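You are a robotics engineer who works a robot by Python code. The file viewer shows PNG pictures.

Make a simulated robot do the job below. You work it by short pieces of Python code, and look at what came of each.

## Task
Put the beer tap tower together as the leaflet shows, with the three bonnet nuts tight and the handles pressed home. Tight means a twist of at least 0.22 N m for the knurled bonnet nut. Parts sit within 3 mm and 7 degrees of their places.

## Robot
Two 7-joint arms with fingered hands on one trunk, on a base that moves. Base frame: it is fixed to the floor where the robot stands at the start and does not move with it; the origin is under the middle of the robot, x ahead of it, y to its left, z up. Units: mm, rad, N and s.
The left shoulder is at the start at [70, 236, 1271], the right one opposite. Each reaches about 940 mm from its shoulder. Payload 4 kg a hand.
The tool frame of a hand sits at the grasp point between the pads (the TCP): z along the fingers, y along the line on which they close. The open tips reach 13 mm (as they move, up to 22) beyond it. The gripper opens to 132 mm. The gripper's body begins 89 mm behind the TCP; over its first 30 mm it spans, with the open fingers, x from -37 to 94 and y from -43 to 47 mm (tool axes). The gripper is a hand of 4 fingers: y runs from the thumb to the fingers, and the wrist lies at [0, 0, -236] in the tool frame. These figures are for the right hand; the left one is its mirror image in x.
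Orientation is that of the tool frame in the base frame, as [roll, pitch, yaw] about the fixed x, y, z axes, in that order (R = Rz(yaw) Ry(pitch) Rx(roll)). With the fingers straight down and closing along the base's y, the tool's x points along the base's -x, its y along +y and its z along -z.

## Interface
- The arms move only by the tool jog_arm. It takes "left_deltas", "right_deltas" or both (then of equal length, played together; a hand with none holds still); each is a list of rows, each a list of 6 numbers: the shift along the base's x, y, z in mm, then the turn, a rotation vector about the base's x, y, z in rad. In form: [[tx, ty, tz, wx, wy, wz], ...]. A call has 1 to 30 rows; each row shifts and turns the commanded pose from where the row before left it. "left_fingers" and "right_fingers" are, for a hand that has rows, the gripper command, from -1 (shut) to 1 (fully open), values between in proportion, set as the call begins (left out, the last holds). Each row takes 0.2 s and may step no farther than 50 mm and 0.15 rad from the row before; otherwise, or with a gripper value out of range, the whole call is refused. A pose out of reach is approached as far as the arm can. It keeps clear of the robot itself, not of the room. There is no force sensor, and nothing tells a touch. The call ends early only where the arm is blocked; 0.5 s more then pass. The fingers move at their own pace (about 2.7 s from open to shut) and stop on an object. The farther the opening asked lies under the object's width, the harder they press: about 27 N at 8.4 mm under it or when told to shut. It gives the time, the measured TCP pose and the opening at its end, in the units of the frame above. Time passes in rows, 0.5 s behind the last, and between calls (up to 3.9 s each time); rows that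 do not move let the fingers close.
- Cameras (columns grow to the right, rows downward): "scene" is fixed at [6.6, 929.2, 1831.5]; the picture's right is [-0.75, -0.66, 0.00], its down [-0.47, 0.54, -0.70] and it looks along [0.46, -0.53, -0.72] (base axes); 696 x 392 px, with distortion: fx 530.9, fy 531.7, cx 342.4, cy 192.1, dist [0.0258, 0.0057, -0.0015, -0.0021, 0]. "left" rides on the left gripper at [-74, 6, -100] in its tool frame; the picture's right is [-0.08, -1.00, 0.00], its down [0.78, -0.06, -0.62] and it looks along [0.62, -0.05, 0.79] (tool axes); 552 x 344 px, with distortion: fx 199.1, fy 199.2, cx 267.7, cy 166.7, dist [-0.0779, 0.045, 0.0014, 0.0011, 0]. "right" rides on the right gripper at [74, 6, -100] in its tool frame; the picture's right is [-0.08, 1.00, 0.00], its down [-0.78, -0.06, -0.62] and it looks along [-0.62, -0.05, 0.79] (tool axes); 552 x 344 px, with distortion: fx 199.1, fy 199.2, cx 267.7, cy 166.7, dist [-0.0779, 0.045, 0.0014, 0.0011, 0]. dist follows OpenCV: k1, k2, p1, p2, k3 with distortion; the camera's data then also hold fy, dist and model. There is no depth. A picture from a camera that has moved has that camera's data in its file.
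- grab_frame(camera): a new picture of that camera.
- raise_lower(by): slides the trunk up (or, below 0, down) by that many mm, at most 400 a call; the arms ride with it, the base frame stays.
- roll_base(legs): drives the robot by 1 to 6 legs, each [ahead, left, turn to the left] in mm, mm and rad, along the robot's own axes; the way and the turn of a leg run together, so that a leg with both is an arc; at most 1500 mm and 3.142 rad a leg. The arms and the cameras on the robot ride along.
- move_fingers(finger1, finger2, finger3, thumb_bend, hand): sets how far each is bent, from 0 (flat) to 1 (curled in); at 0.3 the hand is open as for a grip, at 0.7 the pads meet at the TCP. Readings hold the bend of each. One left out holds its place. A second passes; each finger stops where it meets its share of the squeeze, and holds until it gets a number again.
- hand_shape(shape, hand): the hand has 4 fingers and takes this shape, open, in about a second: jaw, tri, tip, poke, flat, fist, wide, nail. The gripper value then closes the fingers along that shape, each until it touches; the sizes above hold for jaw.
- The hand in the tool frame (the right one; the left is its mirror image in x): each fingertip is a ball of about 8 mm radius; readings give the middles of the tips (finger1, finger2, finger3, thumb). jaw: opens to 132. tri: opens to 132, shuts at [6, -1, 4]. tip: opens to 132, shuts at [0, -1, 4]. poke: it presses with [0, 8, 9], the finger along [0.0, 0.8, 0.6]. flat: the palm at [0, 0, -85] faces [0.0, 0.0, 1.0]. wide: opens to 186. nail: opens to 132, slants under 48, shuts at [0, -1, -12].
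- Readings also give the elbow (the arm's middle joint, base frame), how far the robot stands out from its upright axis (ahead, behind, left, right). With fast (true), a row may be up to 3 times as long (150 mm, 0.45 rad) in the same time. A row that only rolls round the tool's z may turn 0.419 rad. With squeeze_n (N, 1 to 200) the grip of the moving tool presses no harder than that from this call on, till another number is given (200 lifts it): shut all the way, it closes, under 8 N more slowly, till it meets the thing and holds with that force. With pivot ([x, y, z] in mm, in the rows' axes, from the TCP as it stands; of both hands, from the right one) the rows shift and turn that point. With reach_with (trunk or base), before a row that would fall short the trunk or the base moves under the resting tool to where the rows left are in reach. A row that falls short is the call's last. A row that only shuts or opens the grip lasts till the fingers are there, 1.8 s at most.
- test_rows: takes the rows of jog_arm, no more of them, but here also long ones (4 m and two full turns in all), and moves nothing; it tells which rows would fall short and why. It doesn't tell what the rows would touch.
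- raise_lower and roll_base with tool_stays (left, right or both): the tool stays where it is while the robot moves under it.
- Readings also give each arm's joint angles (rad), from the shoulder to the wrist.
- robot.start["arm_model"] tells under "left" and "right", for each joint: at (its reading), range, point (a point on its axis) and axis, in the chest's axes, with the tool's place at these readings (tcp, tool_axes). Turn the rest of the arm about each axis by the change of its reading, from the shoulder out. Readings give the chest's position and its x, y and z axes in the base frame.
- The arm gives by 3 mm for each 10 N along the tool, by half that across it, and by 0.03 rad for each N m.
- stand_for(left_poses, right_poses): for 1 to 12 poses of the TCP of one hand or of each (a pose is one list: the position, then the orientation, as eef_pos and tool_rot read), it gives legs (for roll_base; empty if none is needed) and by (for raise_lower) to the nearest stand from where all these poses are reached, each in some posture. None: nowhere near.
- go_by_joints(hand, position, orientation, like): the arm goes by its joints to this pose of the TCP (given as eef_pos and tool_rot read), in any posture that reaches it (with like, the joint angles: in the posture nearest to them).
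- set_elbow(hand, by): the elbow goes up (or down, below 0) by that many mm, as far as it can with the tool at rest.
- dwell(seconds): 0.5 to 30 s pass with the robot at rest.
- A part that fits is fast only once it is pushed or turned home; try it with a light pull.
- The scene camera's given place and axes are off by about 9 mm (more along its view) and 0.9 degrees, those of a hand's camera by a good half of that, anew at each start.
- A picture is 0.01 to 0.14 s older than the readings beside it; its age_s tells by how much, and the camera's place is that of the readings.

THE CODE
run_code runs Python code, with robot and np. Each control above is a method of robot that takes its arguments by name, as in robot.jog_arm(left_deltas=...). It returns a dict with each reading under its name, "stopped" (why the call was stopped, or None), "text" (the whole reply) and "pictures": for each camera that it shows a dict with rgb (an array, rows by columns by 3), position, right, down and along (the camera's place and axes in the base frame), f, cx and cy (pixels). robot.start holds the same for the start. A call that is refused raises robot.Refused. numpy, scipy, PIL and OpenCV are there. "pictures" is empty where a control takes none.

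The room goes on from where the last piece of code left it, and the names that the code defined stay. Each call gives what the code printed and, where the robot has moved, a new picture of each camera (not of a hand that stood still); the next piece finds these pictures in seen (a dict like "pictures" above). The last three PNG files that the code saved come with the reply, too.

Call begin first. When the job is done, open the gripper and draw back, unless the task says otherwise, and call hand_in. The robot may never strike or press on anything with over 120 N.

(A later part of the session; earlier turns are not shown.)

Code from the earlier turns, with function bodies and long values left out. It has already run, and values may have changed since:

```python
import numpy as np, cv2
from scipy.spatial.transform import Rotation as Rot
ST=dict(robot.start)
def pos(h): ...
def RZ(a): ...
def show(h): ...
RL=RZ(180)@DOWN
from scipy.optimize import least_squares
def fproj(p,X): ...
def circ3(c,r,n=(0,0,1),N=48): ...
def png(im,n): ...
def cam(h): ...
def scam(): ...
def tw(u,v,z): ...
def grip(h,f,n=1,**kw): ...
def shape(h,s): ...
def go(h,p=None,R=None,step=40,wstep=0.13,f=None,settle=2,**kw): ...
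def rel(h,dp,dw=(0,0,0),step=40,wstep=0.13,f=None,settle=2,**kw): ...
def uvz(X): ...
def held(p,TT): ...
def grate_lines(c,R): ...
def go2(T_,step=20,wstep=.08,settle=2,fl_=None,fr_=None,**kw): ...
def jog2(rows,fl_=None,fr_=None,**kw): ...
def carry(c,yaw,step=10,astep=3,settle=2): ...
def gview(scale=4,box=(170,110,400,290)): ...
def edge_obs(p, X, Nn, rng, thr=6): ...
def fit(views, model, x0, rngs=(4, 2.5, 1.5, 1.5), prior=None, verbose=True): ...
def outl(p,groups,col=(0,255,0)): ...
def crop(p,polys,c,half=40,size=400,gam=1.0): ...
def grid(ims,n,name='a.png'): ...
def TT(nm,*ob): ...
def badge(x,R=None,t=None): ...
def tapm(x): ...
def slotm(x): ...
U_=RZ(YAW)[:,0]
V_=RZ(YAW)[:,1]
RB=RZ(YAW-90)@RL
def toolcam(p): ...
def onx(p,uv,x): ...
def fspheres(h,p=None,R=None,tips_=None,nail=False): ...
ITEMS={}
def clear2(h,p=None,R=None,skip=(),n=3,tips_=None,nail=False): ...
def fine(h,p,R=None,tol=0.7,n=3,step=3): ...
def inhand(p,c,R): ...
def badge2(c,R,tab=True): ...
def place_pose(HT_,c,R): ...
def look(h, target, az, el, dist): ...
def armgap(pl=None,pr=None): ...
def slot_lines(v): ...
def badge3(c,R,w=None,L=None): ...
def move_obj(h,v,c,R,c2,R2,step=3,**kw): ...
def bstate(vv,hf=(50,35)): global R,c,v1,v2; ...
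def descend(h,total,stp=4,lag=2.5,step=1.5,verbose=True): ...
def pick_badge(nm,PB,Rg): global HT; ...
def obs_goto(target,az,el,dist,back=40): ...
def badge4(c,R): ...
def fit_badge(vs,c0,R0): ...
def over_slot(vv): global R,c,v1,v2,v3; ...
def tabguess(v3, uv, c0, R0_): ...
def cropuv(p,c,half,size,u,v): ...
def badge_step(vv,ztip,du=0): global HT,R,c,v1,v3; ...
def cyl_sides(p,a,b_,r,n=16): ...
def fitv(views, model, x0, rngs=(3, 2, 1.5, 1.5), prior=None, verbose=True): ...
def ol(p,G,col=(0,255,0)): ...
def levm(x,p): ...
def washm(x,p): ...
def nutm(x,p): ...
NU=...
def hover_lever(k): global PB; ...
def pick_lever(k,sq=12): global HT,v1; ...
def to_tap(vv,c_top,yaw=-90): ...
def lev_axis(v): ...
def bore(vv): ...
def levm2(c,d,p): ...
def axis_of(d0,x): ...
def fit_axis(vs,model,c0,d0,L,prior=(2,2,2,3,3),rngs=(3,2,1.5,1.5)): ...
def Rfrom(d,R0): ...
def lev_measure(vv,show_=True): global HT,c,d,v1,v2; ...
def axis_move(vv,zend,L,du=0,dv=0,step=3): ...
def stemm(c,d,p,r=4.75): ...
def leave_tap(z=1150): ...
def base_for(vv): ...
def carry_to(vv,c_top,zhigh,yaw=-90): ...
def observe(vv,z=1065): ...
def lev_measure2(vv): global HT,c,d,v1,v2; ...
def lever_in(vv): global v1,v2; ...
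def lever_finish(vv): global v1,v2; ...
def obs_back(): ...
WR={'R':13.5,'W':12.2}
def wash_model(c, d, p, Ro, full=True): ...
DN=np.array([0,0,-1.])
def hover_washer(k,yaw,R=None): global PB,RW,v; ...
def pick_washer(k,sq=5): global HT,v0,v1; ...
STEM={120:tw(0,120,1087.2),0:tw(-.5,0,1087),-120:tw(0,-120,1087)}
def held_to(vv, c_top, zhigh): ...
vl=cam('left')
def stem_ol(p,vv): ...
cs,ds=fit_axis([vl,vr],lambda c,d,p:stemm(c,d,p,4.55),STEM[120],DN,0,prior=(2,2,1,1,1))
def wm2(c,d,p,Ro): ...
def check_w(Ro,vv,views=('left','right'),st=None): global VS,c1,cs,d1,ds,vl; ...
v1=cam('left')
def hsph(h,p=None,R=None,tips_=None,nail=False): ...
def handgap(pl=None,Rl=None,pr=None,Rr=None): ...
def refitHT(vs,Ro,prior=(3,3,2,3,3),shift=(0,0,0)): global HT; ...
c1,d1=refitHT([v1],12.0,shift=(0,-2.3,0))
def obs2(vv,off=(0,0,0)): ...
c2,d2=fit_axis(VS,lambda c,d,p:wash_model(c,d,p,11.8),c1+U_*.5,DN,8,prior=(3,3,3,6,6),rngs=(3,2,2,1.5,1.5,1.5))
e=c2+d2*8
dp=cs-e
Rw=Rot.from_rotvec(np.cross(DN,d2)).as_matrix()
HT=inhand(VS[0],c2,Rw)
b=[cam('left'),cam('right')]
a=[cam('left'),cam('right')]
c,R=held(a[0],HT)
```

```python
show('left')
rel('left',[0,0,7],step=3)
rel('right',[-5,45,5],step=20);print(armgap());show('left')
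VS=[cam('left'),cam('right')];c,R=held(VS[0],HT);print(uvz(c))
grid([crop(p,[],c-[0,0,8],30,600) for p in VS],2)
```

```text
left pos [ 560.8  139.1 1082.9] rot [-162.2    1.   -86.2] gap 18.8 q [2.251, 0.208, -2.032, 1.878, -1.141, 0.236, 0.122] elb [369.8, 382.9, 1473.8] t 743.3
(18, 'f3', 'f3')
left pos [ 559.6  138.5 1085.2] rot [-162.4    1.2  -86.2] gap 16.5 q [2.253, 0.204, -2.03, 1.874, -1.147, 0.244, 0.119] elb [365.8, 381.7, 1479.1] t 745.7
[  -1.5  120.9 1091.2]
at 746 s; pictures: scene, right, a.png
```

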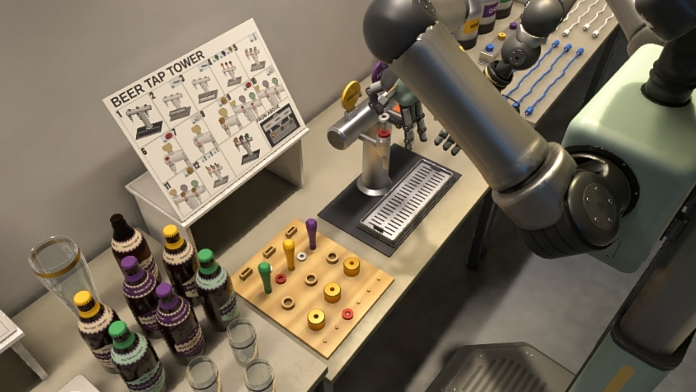

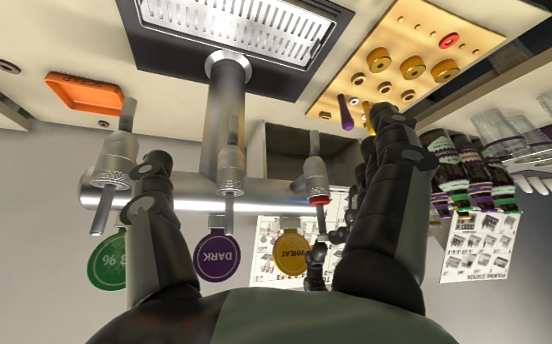

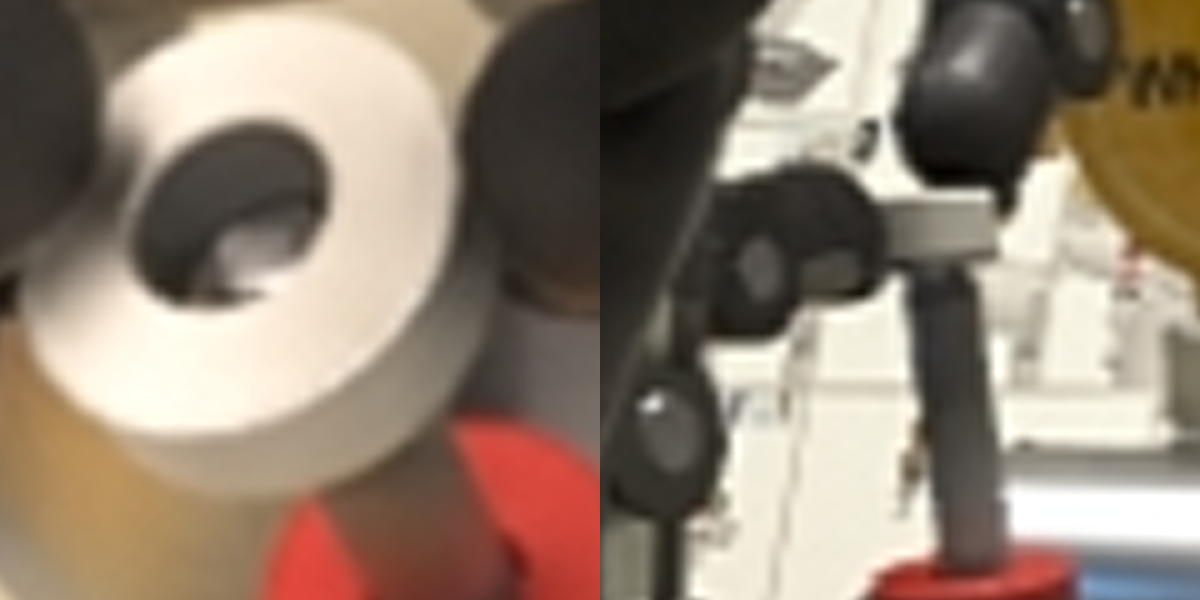

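```python
cc0=c-[0,0,8]
def uncrop(p,cc,half,size,pts):
    uv=fproj(p,np.array(cc,float))[0];H,W=p['rgb'].shape[:2]
    uv=np.array([W-1,H-1])-uv;x0,y0=int(uv[0]-half),int(uv[1]-half);s=size/(2*half)
    q=np.array(pts,float)/s+[x0,y0]-0.5
    return np.array([W-1,H-1])-q
top=uncrop(VS[0],cc0,30,600,[(300,15),(380,45),(440,120),(450,200),(430,280),(370,360),(290,410),(200,437),(110,425),(45,365),(22,300),(190,30)])
hole=uncrop(VS[0],cc0,30,600,[(255,120),(305,135),(330,190),(315,245),(270,293),(205,310),(150,285),(133,235),(150,185),(195,138)])
bot=uncrop(VS[0],cc0,30,600,[(160,475),(230,497),(310,488),(400,440),(465,365),(497,290)])
def pdist(p,X,q):
    uv=fproj(p,X);A=uv[:-1];B_=uv[1:];o=[]
    for t in q:
        e=B_-A;s=np.clip(((t-A)*e).sum(1)/(e*e).sum(1),0,1);o.append(np.linalg.norm(A+e*s[:,None]-t,axis=1).min())
    return np.array(o)
def wres(x,Ro=None):
    c=x[:3];d=axis_of(DN,x[3:5]);Ro=x[5]
    return np.r_[pdist(VS[0],circ3(c,Ro-.3,d,90),top),pdist(VS[0],circ3(c,5.5,d,60),hole),pdist(VS[0],circ3(c+d*x[6],Ro-.1,d,90),bot),(Ro-12.1)*8,(x[6]-7.8)*3]
for t0 in ([0,0],[-15,-15],[15,-15],[-15,15]):
    s=least_squares(wres,np.r_[c+[0,0,3],t0,12.1,7.8],x_scale=[1,1,1,5,5,.3,.3]);x=s.x;d=axis_of(DN,x[3:5]);print(round(s.cost,2),uvz(x[:3]),uvz(x[:3]+d*8),np.degrees([d@U_,d@V_]),x[5:])
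c2,d2=x[:3],d
cs,ds=fit_axis(VS,lambda c,d,p:stemm(c,d,p,4.55),cs,DN,0,prior=(2,2,1,1,1))
grid([crop(p,ol(p,wash_model(c2,d2,p,x[5])+[circ3(c2,x[5]-.3,d2),circ3(c2+d2*8,5.5,d2)])+ol(p,stemm(cs,ds,p,4.55),(0,255,255)),cc0,30,600) for p in VS],2)
```

```text
1.3 [  -0.7  123.5 1095. ] [  -1.3  122.1 1087.1] [-3.8 -9.6] [12.1  7.8]
1.3 [  -0.7  123.5 1095. ] [  -1.3  122.1 1087.1] [-3.8 -9.6] [12.1  7.8]
1.3 [  -0.7  123.5 1095. ] [  -1.3  122.1 1087.1] [-3.8 -9.6] [12.1  7.8]
1.3 [  -0.7  123.5 1095. ] [  -1.3  122.1 1087.1] [-3.8 -9.6] [12.1  7.8]
fit [1.9, -2.46, 2.71, -1.89, -0.83] n 100 med 0.24
end [   1.4  118.  1089.5] tilt u,v [-1.9 -0.7]
at 746 s; pictures: a.png
```

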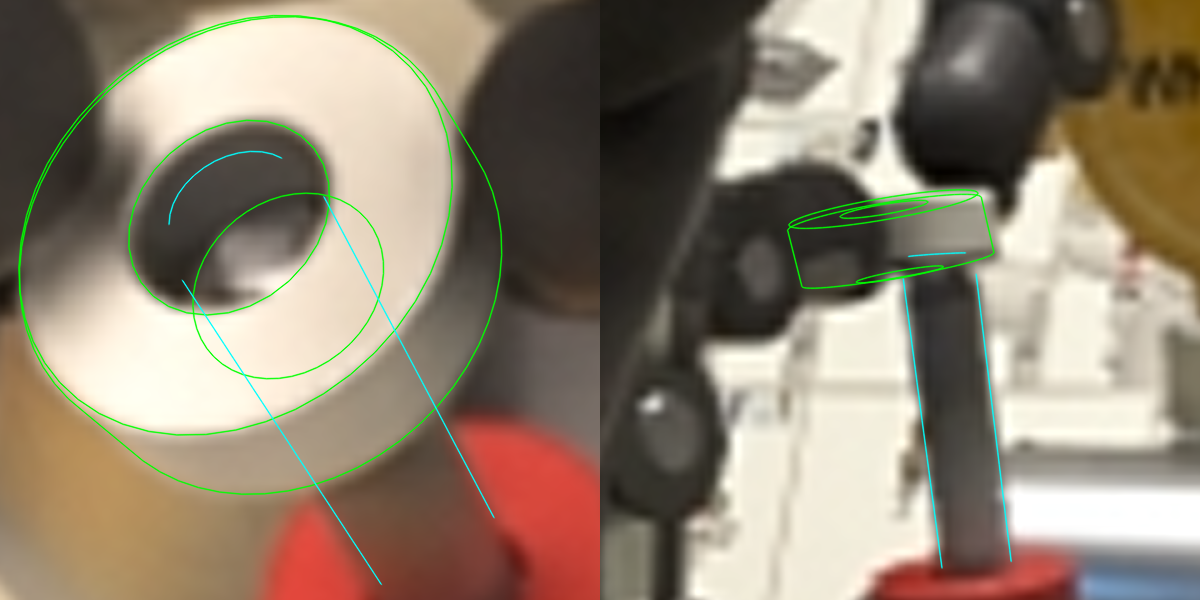

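```python
WR['W']=12.1
def wm3(c,d,p,Ro):
    def mk(p_,X):
        t=(X-p_['tp'])@p_['tR'];return (np.abs(t[:,0]-((c-p_['tp'])@p_['tR'])[0])>6.5).astype(float)
    if p['h']!='left': return wash_model(c,d,p,Ro)[:1]
    e=p['position']-c;e=e-d*(e@d);e/=np.linalg.norm(e);f=np.cross(d,e);t=np.linspace(-1,1,24)
    arc=lambda cc,r,t:cc+r*(np.outer(np.cos(t),e)+np.outer(np.sin(t),f))
    return [('line',arc(c+d*.2,Ro-.15,t+np.pi),mk),('line',arc(c+d*7.8,Ro-.1,t*1.15),mk),('line',arc(c+d*.1,Ro-.2,t),mk),circ3(c,5.5,d,40)]
def Rd(d):
    a=np.cross(DN,d);n=np.linalg.norm(a)
    return np.eye(3) if n<1e-9 else Rot.from_rotvec(a/n*np.arccos(np.clip(d@DN,-1,1))).as_matrix()
def check_w(Ro,vv,st=None,useR=False,half=32):
    global c1,d1,cs,ds,VS,vl,HT
    VS=[cam(h) for h in ('left','right')];vl=VS[0];c,R=held(vl,HT)
    c1,d1=fit_axis(VS if useR else VS[:1],lambda c,d,p:wm3(c,d,p,Ro),c,-R[:,2],8,prior=(4,4,4,8,8),rngs=(3,3,2,2,1.5,1.5))
    def sm(c,d,p): return cyl_sides(p,c+d*3,c+d*30,4.55,24)
    s0=np.array(STEM[vv] if st is None else st,float);s0[2]=1087;foot=tw(0,vv,1032)
    def md(x,p):
        c=s0+[x[0],x[1],0];d=(foot-c)/np.linalg.norm(foot-c);G=cyl_sides(p,c+d*3,c+d*32,4.55,24)
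        if p['h']=='left':
            cw=fproj(p,c1+d1*4)[0];rw=Ro*199/np.linalg.norm(c1-p['position'])+3
            G=[('line',g,lambda p_,X:(np.linalg.norm(fproj(p_,X)-cw,axis=1)>rw).astype(float)) for g in G]
        return G
    x=fitv(VS,md,[0,0],prior=[3,3]);cs=s0+[x[0],x[1],0];ds=(foot-cs)/np.linalg.norm(foot-cs)
    print('stem top',uvz(cs),'washer end - stem',np.round([(c1+d1*8-cs)@a for a in(U_,V_,[0,0,1])],1))
    HT=inhand(vl,c1,Rd(d1))
    grid([crop(p,ol(p,wash_model(c1,d1,p,Ro)+[circ3(c1+d1*8,5.5,d1)])+ol(p,stemm(cs,ds,p,4.55),(0,255,255)),c1-[0,0,10],half,480) for p in VS]+[crop(p,[],c1-[0,0,10],half,480) for p in VS],2)
HT=inhand(VS[0],c2,Rd(d2))
rel('left',[0,0,3],step=3,settle=0)
v=cam('left');c,R=held(v,HT)
p,Rn=place_pose(HT,tw(.4,118.6,1090+8),np.eye(3));print(handgap(p,Rn))
move_obj('left',v,c,R,tw(.4,118.6,1090+8),np.eye(3),step=3)
check_w(12.1,120,st=tw(.5,118.5,1087));show('left')
```

```text
(22, 'f3', 'f3')
fit [-1.21, 0.28, -0.63, 1.39, 1.84] n 92 med 0.15
end [  -1.2  118.9 1089.3] tilt u,v [1.6 1.4]
fit [-1.29, -1.7] n 64 med 0.37
stem top [  -0.9  116.9 1087. ] washer end - stem [-0.3  2.   2.3]
left pos [ 560.6  136.  1087.4] rot [-158.3   10.5  -85.8] gap 15.4 q [2.279, 0.045, -2.049, 1.822, -1.246, 0.248, 0.138] elb [364.6, 328.3, 1486.3] t 747.3
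at 747 s; pictures: scene, left, a.png
```

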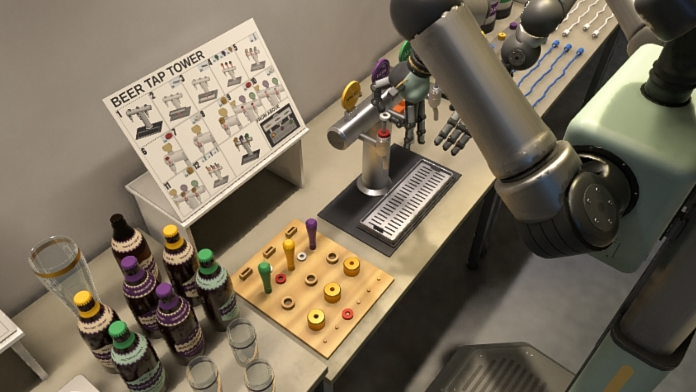

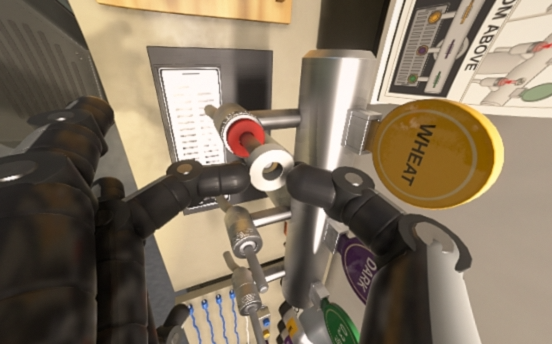

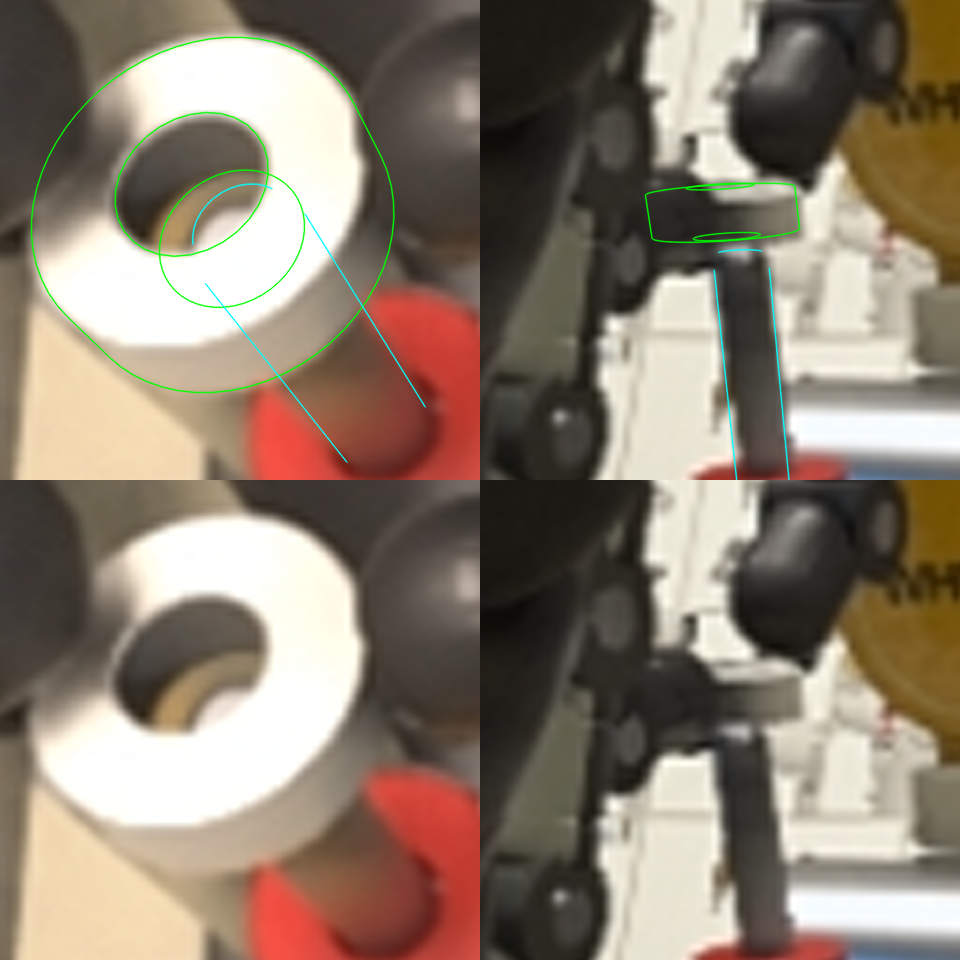

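```python
rel('left',-V_*.9+U_*.2+[0,0,-1.8],step=1.5)
a=[cam('left'),cam('right')];show('left')
c,R=held(a[0],HT);print(uvz(c))
grid([crop(p,[],c-[0,0,8],28,560) for p in a],2)
```

```text
left pos [ 561.7  135.6 1088. ] rot [-158.3   10.5  -85.8] gap 15.4 q [2.278, 0.044, -2.051, 1.82, -1.246, 0.246, 0.136] elb [367.4, 325.7, 1480.5] t 748.3
[  -1.3  118.9 1097.9]
at 748 s; pictures: scene, a.png
```

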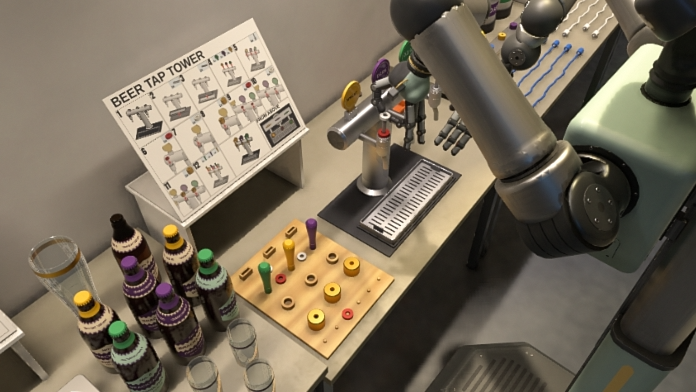

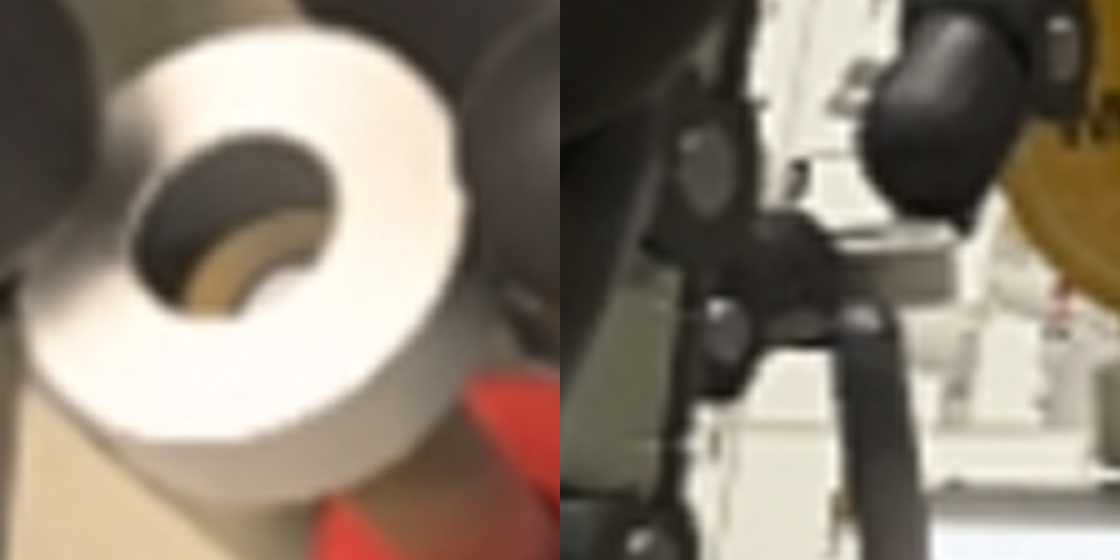

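```python
ims=[]
for i in range(3):
    rel('left',[0,0,-2.5],step=1.25,settle=1)
    a=[cam('left'),cam('right')];c,R=held(a[0],HT);print(uvz(c),pos('left'),ST['left_finger_gap'])
    ims.append([crop(p,[],c-[0,0,8],28,400) for p in a])
    if i==0: zc=c[2]
    elif c[2]-(zc-2.5*i)>1.8: break
grid([x[0] for x in ims]+[x[1] for x in ims],len(ims))
```

```text
[  -1.7  118.5 1093.9] [ 561.2  135.4 1084.3] 15.4
[  -1.1  118.5 1090.9] [ 561.7  135.3 1081.6] 15.4
[  -0.7  119.3 1088.2] [ 562.3  136.7 1079. ] 15.4
at 751 s; pictures: scene, left, a.png
```

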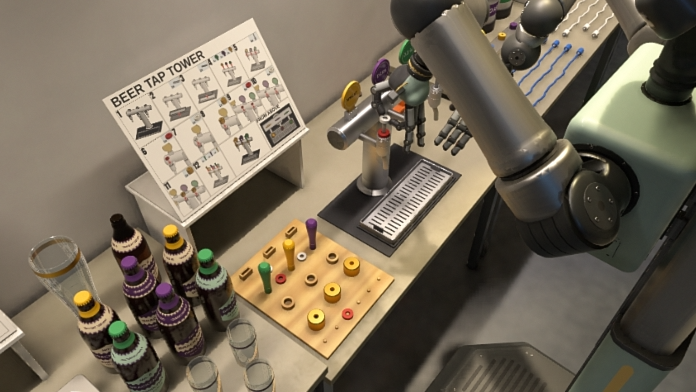

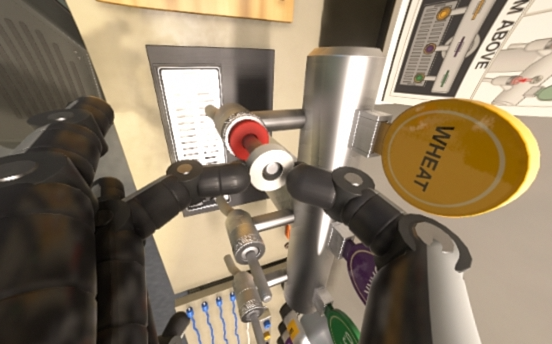

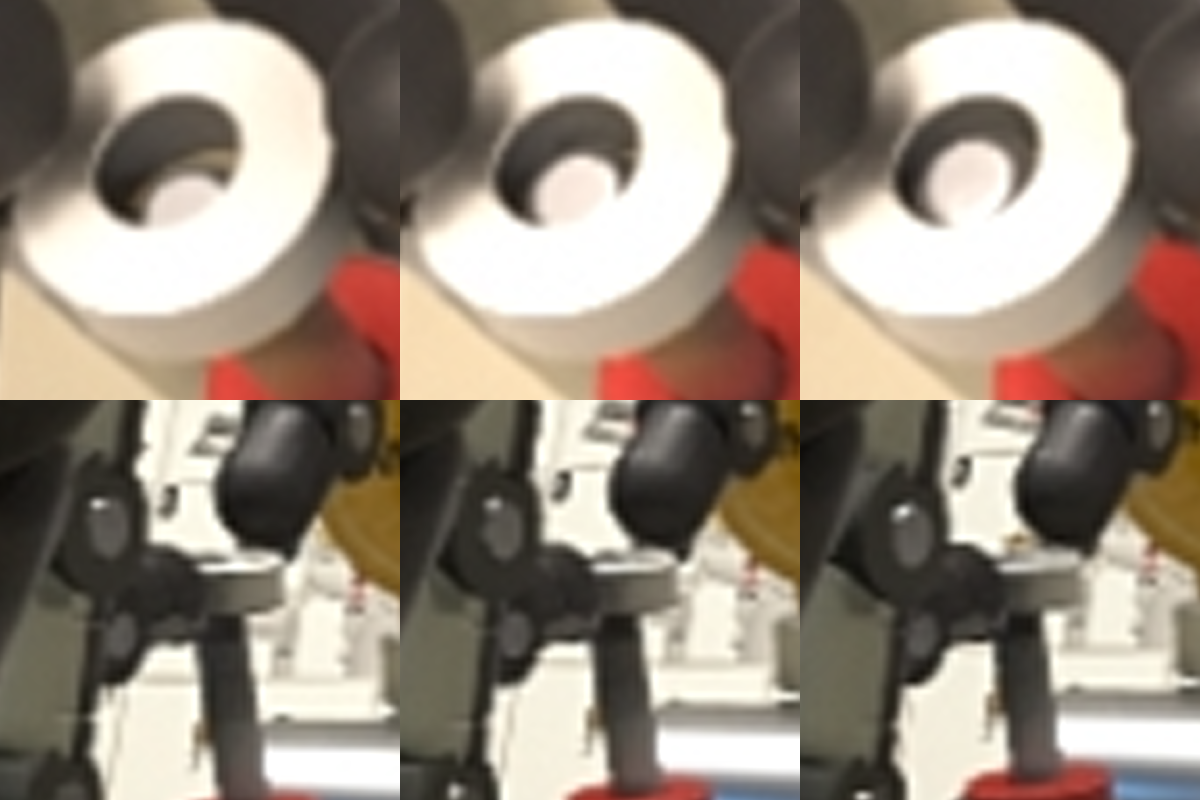

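```python
rel('right',[5,-40,-5],step=20,settle=0)
v=cam('left');c,R=held(v,HT)
Rt=Rot.from_rotvec(V_*np.radians(7)).as_matrix()
p,Rn=place_pose(HT,tw(0,119.5,1081),Rt@R);print(Rn[:,2],v['tR'][:,2],clear2('left',p,Rn,nail=True),handgap(p-[0,0,25],Rn))
if abs(Rn[2,2])>abs(v['tR'][2,2]):
    move_obj('left',v,c,R,tw(0,119.5,1081),Rt@R,step=2)
    v=cam('left');c,R=held(v,HT);print(uvz(c),ST['left_finger_gap'],clear2('left',pos('left')-[0,0,22],nail=True))
    png(crop(v,[],c,50,500),'a.png')
```

```text
[ 0.2  0.2 -1. ] [ 0.4  0.2 -0.9] [(2, 'f4', 'stemL'), (6, 'f2', 'stemL'), (27, 'f2', 'tapL')] (47, 'f3', 'f3')
[  -0.1  117.7 1081.9] 15.4 [(2, 'f4', 'stemL'), (7, 'f2', 'stemL'), (8, 'f2', 'tapL')]
at 753 s; pictures: scene, right, left, a.png
```

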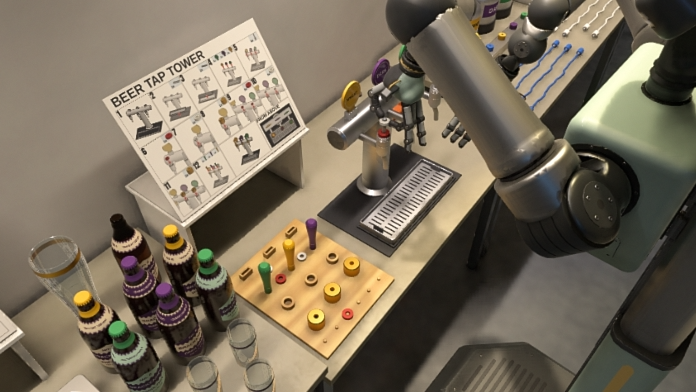

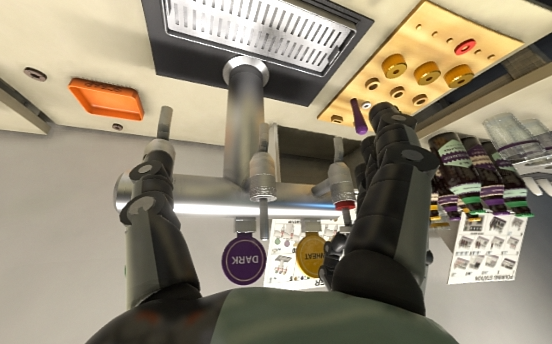

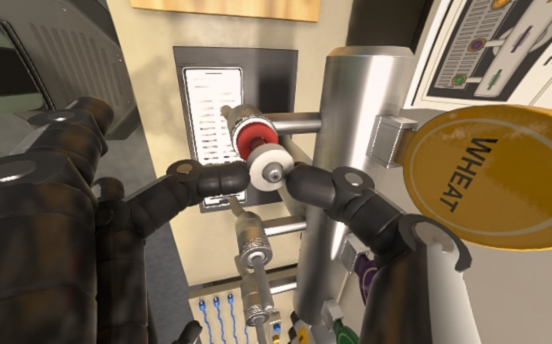

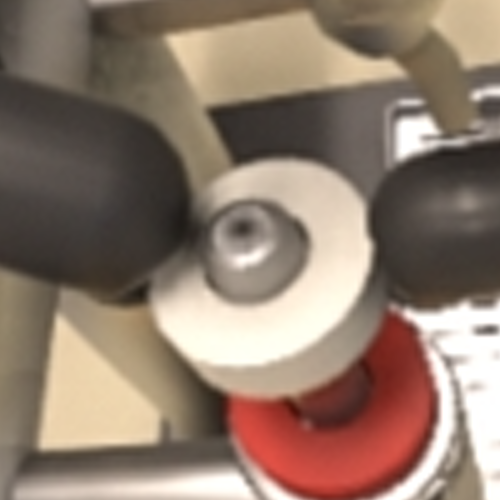

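```python
move_obj('left',v,c,R,tw(0,119.7,1062),R,step=2.5)
a=cam('left');c,R=held(a,HT);print(uvz(c),ST['left_finger_gap'])
grip('left',-0.45,4);print(ST['left_fingertips'],clear2('left',nail=True))
b=cam('left')
rel('left',[0,0,65],step=12)
go('left',tw(0,125,1150),RB,step=15)
obs2(120,(0,-10,0))
cc=[cam('left'),cam('right')]
grid([crop(p,[],tw(0,120,1055),45,400) for p in [a,b]+cc],2)
```

```text
[   0.4  121.1 1062.8] 15.4
[[-22.6, 100.4, -8.9], [0.6, 26.1, -11.6], [22.8, 99.0, -9.0], [-0.6, -28.2, -12.0]] [(8, 'f4', 'stemL'), (17, 'f2', 'tapL'), (18, 'f2', 'stemL')]
pred gap (54, 'f3', 'f3') [(76, 'f4', 'tapM')]
(55, 'f3', 'f3')
at 762 s; pictures: scene, right, left, a.png
```

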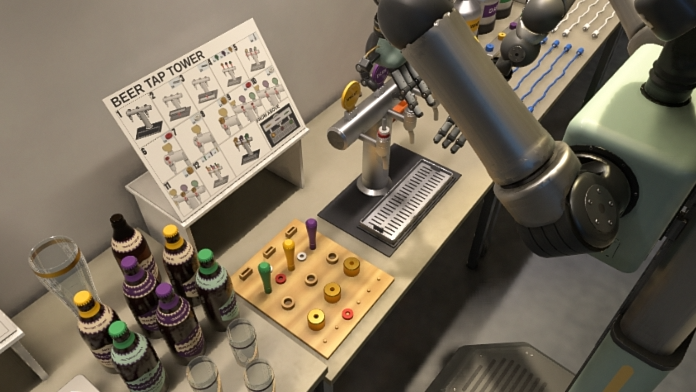

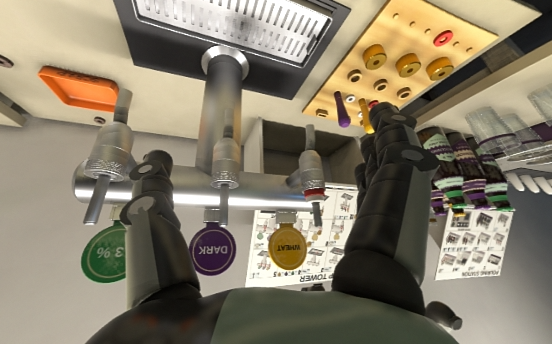

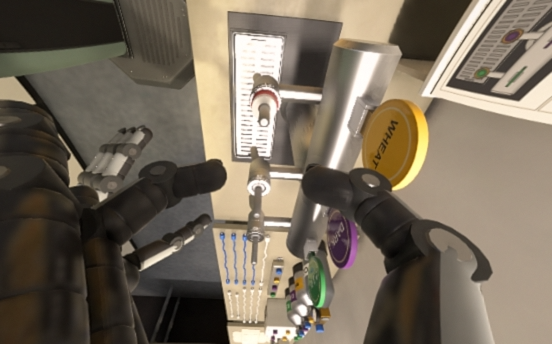

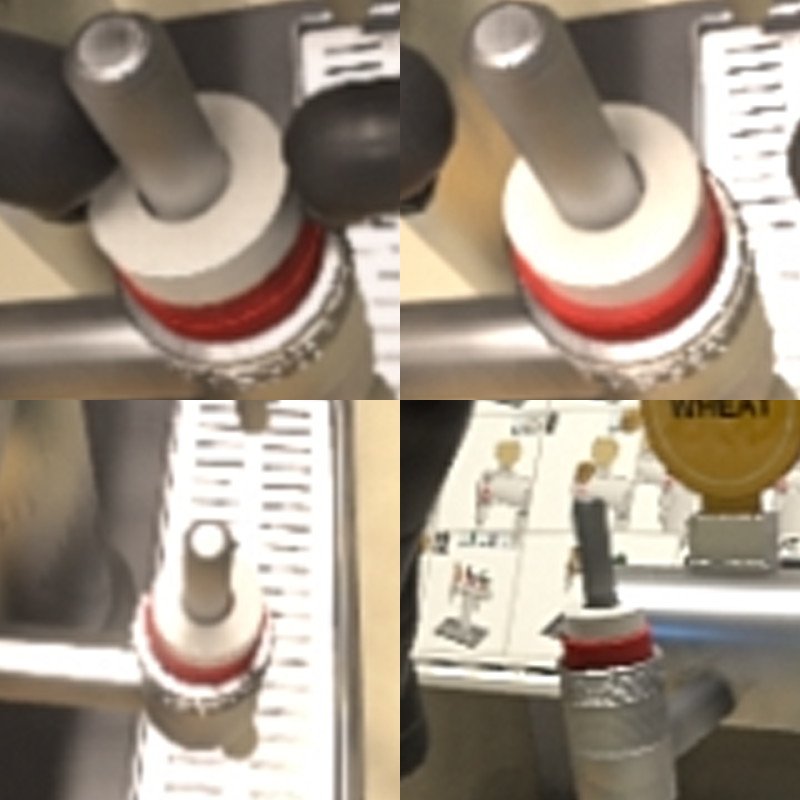

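```python
rel('right',[5,-45,-5],step=25,settle=0)
leave_tap(1160)
shape('left','jaw');grip('left',-0.15,2,squeeze_n=12);print(ST['left_fingertips'],ST['left_finger_gap'])
print(NU)
for k in range(3):
    print(k,[(y,clear2('left',np.r_[NU[k][:2],757],RZ(y)@RL,skip=('nut%d'%k,),n=1)[0]) for y in range(-120,31,15)])
```

```text
[[-23.0, 35.4, 5.6], [-0.1, 35.5, 5.0], [22.6, 35.9, 4.8], [-0.4, -37.0, 4.3]] 54.8
[array([478.7, 475.9, 764.1,  18.9,   5.6,  36.1]), array([499.5, 397.1, 763.7,  18.7,   5.6,  32.3]), array([513.6, 309.2, 764.6,  19.5,   5.6,  31.3])]
0 [(-120, (32, 'f4', 'nut1')), (-105, (28, 'f4', 'ring0')), (-90, (22, 'f3', 'R1')), (-75, (17, 'f3', 'R1')), (-60, (16, 'f3', 'R1')), (-45, (19, 'f3', 'nut1')), (-30, (10, 'f3', 'nut1')), (-15, (6, 'f3', 'nut1')), (0, (7, 'f3', 'nut1')), (15, (10, 'f2', 'nut1')), (30, (8, 'f1', 'nut1'))]
1 [(-120, (10, 'f1', 'nut0')), (-105, (12, 'f2', 'R1')), (-90, (10, 'f4', 'ring1')), (-75, (6, 'f1', 'R1')), (-60, (8, 'f1', 'R1')), (-45, (14, 'f1', 'R1')), (-30, (15, 'f3', 'nut2')), (-15, (11, 'f3', 'nut2')), (0, (12, 'f4', 'nut0')), (15, (9, 'f4', 'nut0')), (30, (12, 'f4', 'nut0'))]
2 [(-120, (14, 'f4', 'ring2')), (-105, (7, 'f4', 'ring2')), (-90, (3, 'f4', 'ring2')), (-75, (4, 'f4', 'ring2')), (-60, (10, 'f4', 'ring2')), (-45, (17, 'f4', 'ring2')), (-30, (27, 'f4', 'ring2')), (-15, (23, 'f4', 'nut1')), (0, (17, 'f4', 'nut1')), (15, (16, 'f4', 'nut1')), (30, (12, 'f3', 'ring2'))]
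at 769 s; pictures: scene, right, left
```

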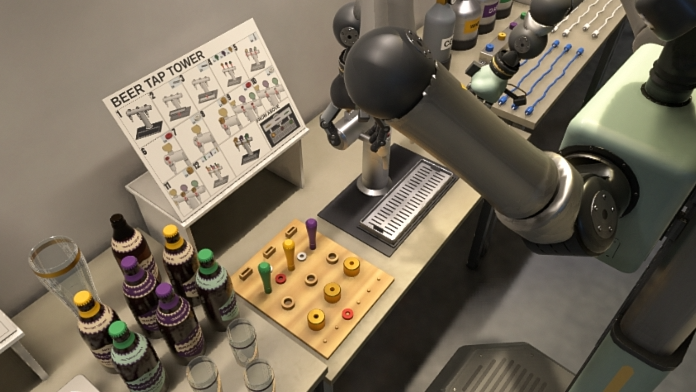

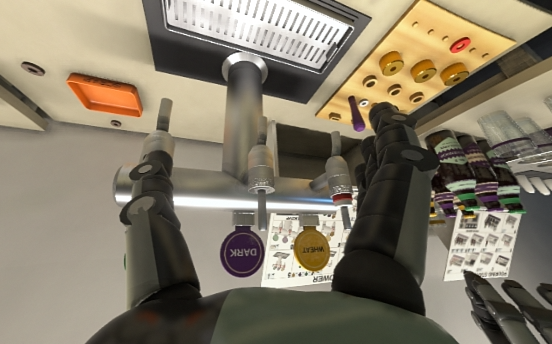

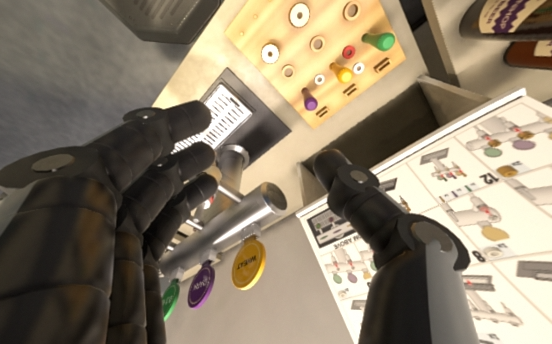

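```python
RN=RZ(-35)@RL
go('left',[490,380,950],RN,step=35,settle=0)
va=fine('left',np.r_[NU[1][:2],830],RN,step=25,n=1)
go('left',np.r_[NU[1][:2],830],RZ(-100)@RL,settle=2);vb=cam('left')
go('left',np.r_[NU[1][:2],830],RN,settle=0)
vc=fine('left',np.r_[NU[1][:2],792],RN,step=12)
def nm2(x,p):
    c=np.array(x[:3]);e=p['position']-c;e[2]=0;e/=np.linalg.norm(e);f=np.cross([0,0,1],e);t=np.linspace(-.9,.9,24)
    return [circ3(c,x[3],N=60),circ3(c,x[4],N=30),c-[0,0,x[5]]+x[6]*(np.outer(np.cos(t),e)+np.outer(np.sin(t),f))]
x=fitv([va,vb,vc],nm2,np.r_[NU[1][:3],19,5.6,30,19.5],prior=[2,2,2,1,1,3,.5])
grid([crop(p,ol(p,nm2(x,p)),x[:3],70,450) for p in(va,vb,vc)]+[crop(p,[],x[:3],70,450) for p in(va,vb,vc)],3)
```

```text
fit [499.77, 397.59, 763.65, 18.76, 5.7, 29.76, 20.5] n 333 med 0.26
at 781 s; pictures: scene, left, a.png
```

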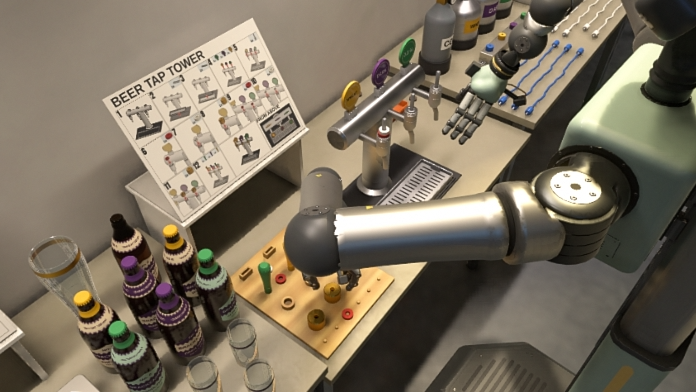

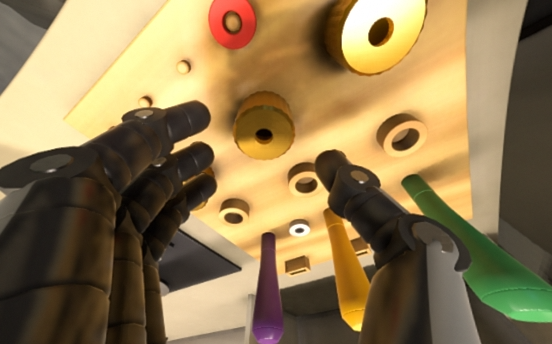

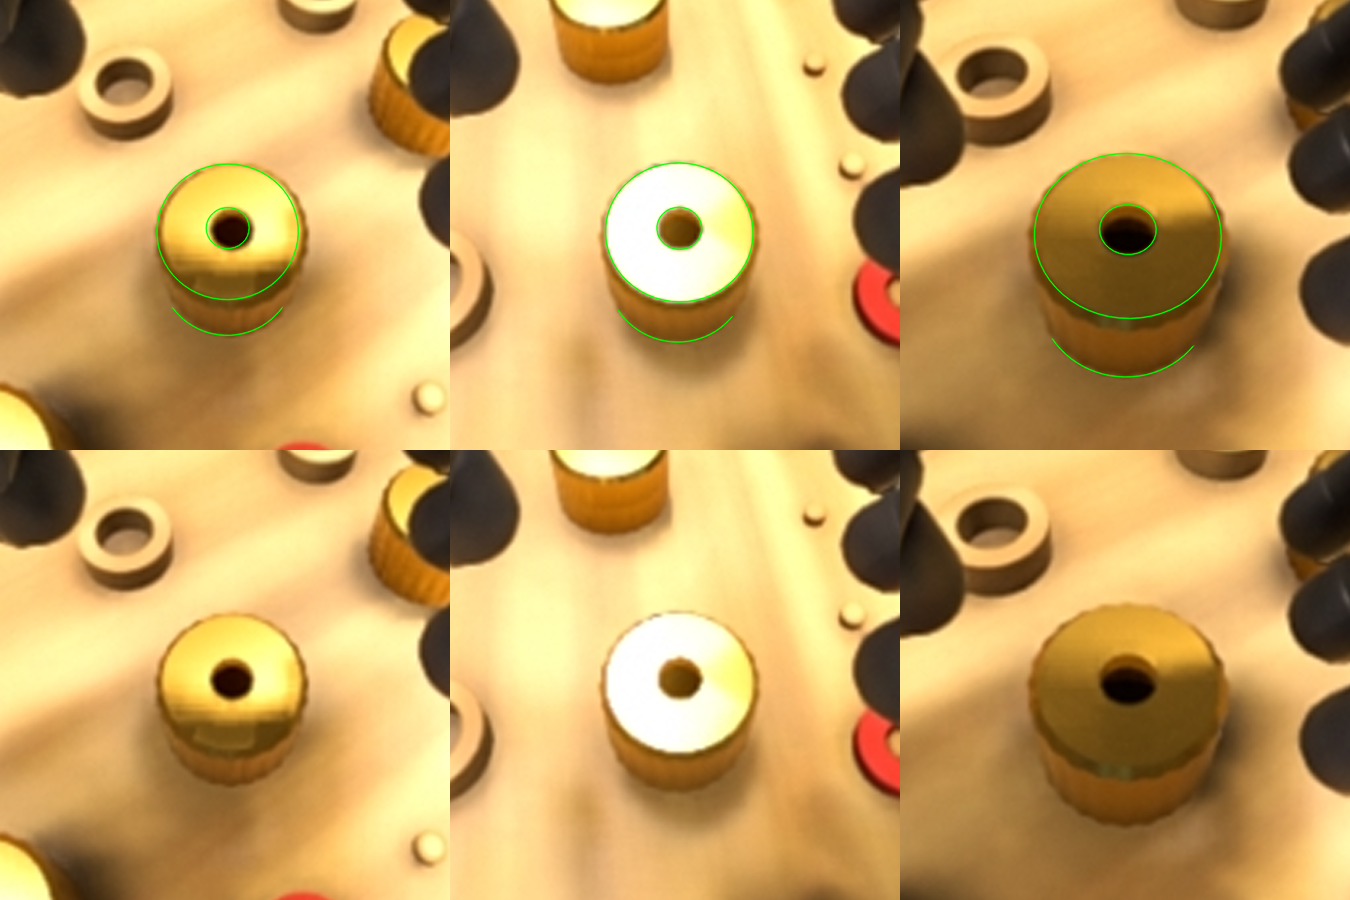

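```python
NU[1][:3]=x[:3];NUT=dict(rt=18.76,rh=5.7,H=29.8,Ro=20.4)
def nut_model(c,d,p):
    e=p['position']-c;e=e-d*(e@d);e/=np.linalg.norm(e);f=np.cross(d,e)
    arc=lambda cc,r,t:cc+r*(np.outer(np.cos(t),e)+np.outer(np.sin(t),f));t=np.linspace(-1,1,24)
    if p['h']=='left': return [arc(c,NUT['rt'],t*.8),arc(c,NUT['rt'],t*.7+np.pi),circ3(c,NUT['rh'],d,30),arc(c+d*NUT['H'],NUT['Ro']-.2,t*.9)]
    return [('hull',np.vstack([circ3(c,NUT['rt'],d,60)[:-1],circ3(c+d*1.5,NUT['Ro']-.2,d,60)[:-1],circ3(c+d*(NUT['H']-.3),NUT['Ro']-.2,d,60)[:-1]]))]+cyl_sides(p,c+d*3,c+d*27,NUT['Ro']-.2,12)
def pick_nut(k,RN,sq=12):
    global HT,v1
    P=np.r_[NU[k][:2],NU[k][2]-7]+RN@[0,.8,0]
    v0=fine('left',P,RN,step=8,tol=.8)
    grip('left',-1,3,squeeze_n=sq);show('left');print(ST['left_fingertips'])
    vv=cam('left');HT=inhand(vv,NU[k][:3],np.eye(3))
    rel('left',[0,0,40],step=8);v1=cam('left');show('left');print(ST['left_fingertips'])
    c,R=held(v1,HT);c1,d1=fit_axis([v1],nut_model,c,-R[:,2],30,prior=(3,3,2,4,4),rngs=(4,3,2,1.5,1.5))
    HT=inhand(v1,c1,Rd(d1));print('HT',HT[0])
    grid([crop(p,ol(p,nut_model(held(p,HT)[0],-held(p,HT)[1][:,2],p)) if p is v1 else [],held(p,HT)[0],80,450) for p in(v0,vv,v1)],3)
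pick_nut(1,RN)
```

```text
left pos [498.  394.9 756.4] rot [-179.9   -0.1  -35.1] gap 30.5 q [1.445, 0.831, -2.053, 1.712, -1.009, -0.166, 0.246] elb [340.9, 579.2, 1225.9] t 785.2
[[-23.6, 15.2, 5.8], [-0.1, 26.5, 4.9], [22.4, 12.9, 6.2], [-0.1, -31.3, 4.0]]
left pos [499.8 395.  795.2] rot [-179.9   -0.1  -35. ] gap 28.5 q [1.513, 0.871, -2.018, 1.789, -1.094, -0.143, 0.284] elb [339.5, 583.9, 1241.8] t 786.8
[[-23.1, 14.0, 5.3], [-0.7, 24.4, 4.8], [22.7, 10.5, 5.2], [0.1, -28.8, 3.4]]
fit [-2.3, 0.25, -0.85, 3.11, 0.12] n 102 med 0.13
end [-47.1 383.2 772.1] tilt u,v [ 3.1 -0. ]
HT [-1.2 -1.8 -6.4]
at 787 s; pictures: scene, left, a.png
```

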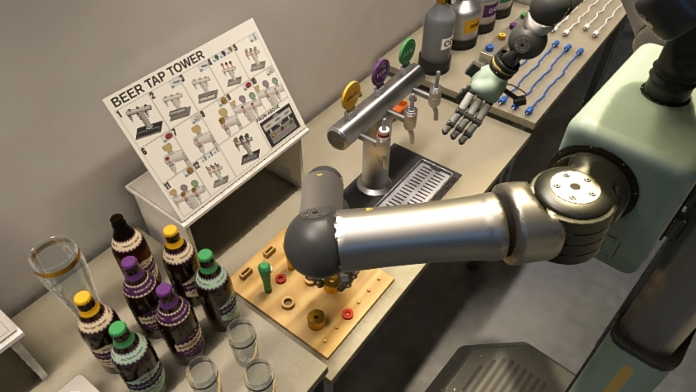

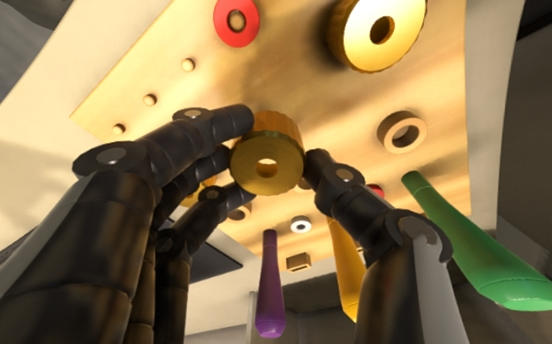

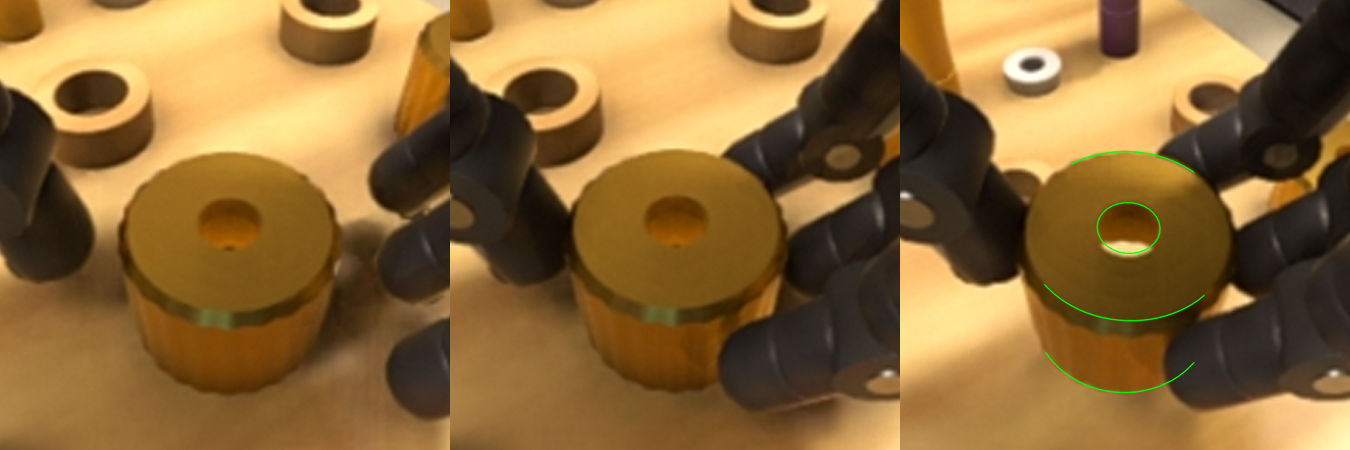

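```python
ITEMS.pop('nut1')
HT=(HT[0],inhand(v1,held(v1,HT)[0],np.eye(3))[1])
held_to(120,tw(0,120,1126),1175)
obs2(120,(0,-5,0))
def check_n(vv,st=None,half=50,stem=True):
    global c1,d1,cs,ds,VS,vl,HT
    VS=[cam(h) for h in ('left','right')];vl=VS[0];c,R=held(vl,HT)
    def md(c,d,p):
        G=nut_model(c,d,p)
        if p['h']=='left': return G
        e=p['position']-c;e=e-d*(e@d);e/=np.linalg.norm(e);f=np.cross(d,e);t=np.linspace(-1.2,1.2,20)
        return cyl_sides(p,c+d*21,c+d*28,NUT['Ro']-.2,10)+[c+d*NUT['H']+(NUT['Ro']-.3)*(np.outer(np.cos(t),e)+np.outer(np.sin(t),f))]
    c1,d1=fit_axis(VS,md,c,-R[:,2],30,prior=(3,3,3,4,4),rngs=(3,3,2,1.5,1.5))
    HT=inhand(vl,c1,Rd(d1));print('nut top',uvz(c1))
    s0=np.array(STEM[vv] if st is None else st,float);s0[2]=1087;foot=tw(0,vv,1032);cs=s0;ds=DN
    if stem:
        def ms(x,p):
            c=s0+[x[0],x[1],0];d=(foot-c)/np.linalg.norm(foot-c);return stemm(c,d,p,4.55)[2:]+cyl_sides(p,c+d*2,c+d*27,4.55,24)
        x=fitv(VS,ms,[0,0],prior=[3,3]);cs=s0+[x[0],x[1],0];ds=(foot-cs)/np.linalg.norm(foot-cs);print('stem top',uvz(cs))
    grid([crop(p,ol(p,md(c1,d1,p))+ol(p,stemm(cs,ds,p,4.55),(0,255,255))+bore(vv)[1:],c1-[0,0,30],half,480) for p in VS]+[crop(p,[],c1-[0,0,30],half,480) for p in VS],2)
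check_n(120,half=60)
```

```text
left pos [ 562.5  134.8 1119.9] rot [-179.8   -0.1  -86.6] gap 28.3 q [2.264, 0.154, -2.077, 1.576, -1.183, 0.674, -0.127] elb [366.4, 366.5, 1481.3] t 795.9
[(27, 'f1', 'stemL'), (28, 'f2', 'stemL'), (28, 'f4', 'bY')]
pred gap (87, 'f2', 'f3') [(73, 'f4', 'tapM')]
(86, 'f2', 'f3')
fit [0.19, -0.9, -0.44, 2.2, -0.53] n 139 med 0.19
end [   1.3  118.8 1095.3] tilt u,v [ 2.2 -0.7]
nut top [   0.1  119.1 1125.2]
fit [0.49, -0.29] n 79 med 0.18
stem top [   0.5  119.7 1087. ]
at 798 s; pictures: scene, right, left, a.png
```

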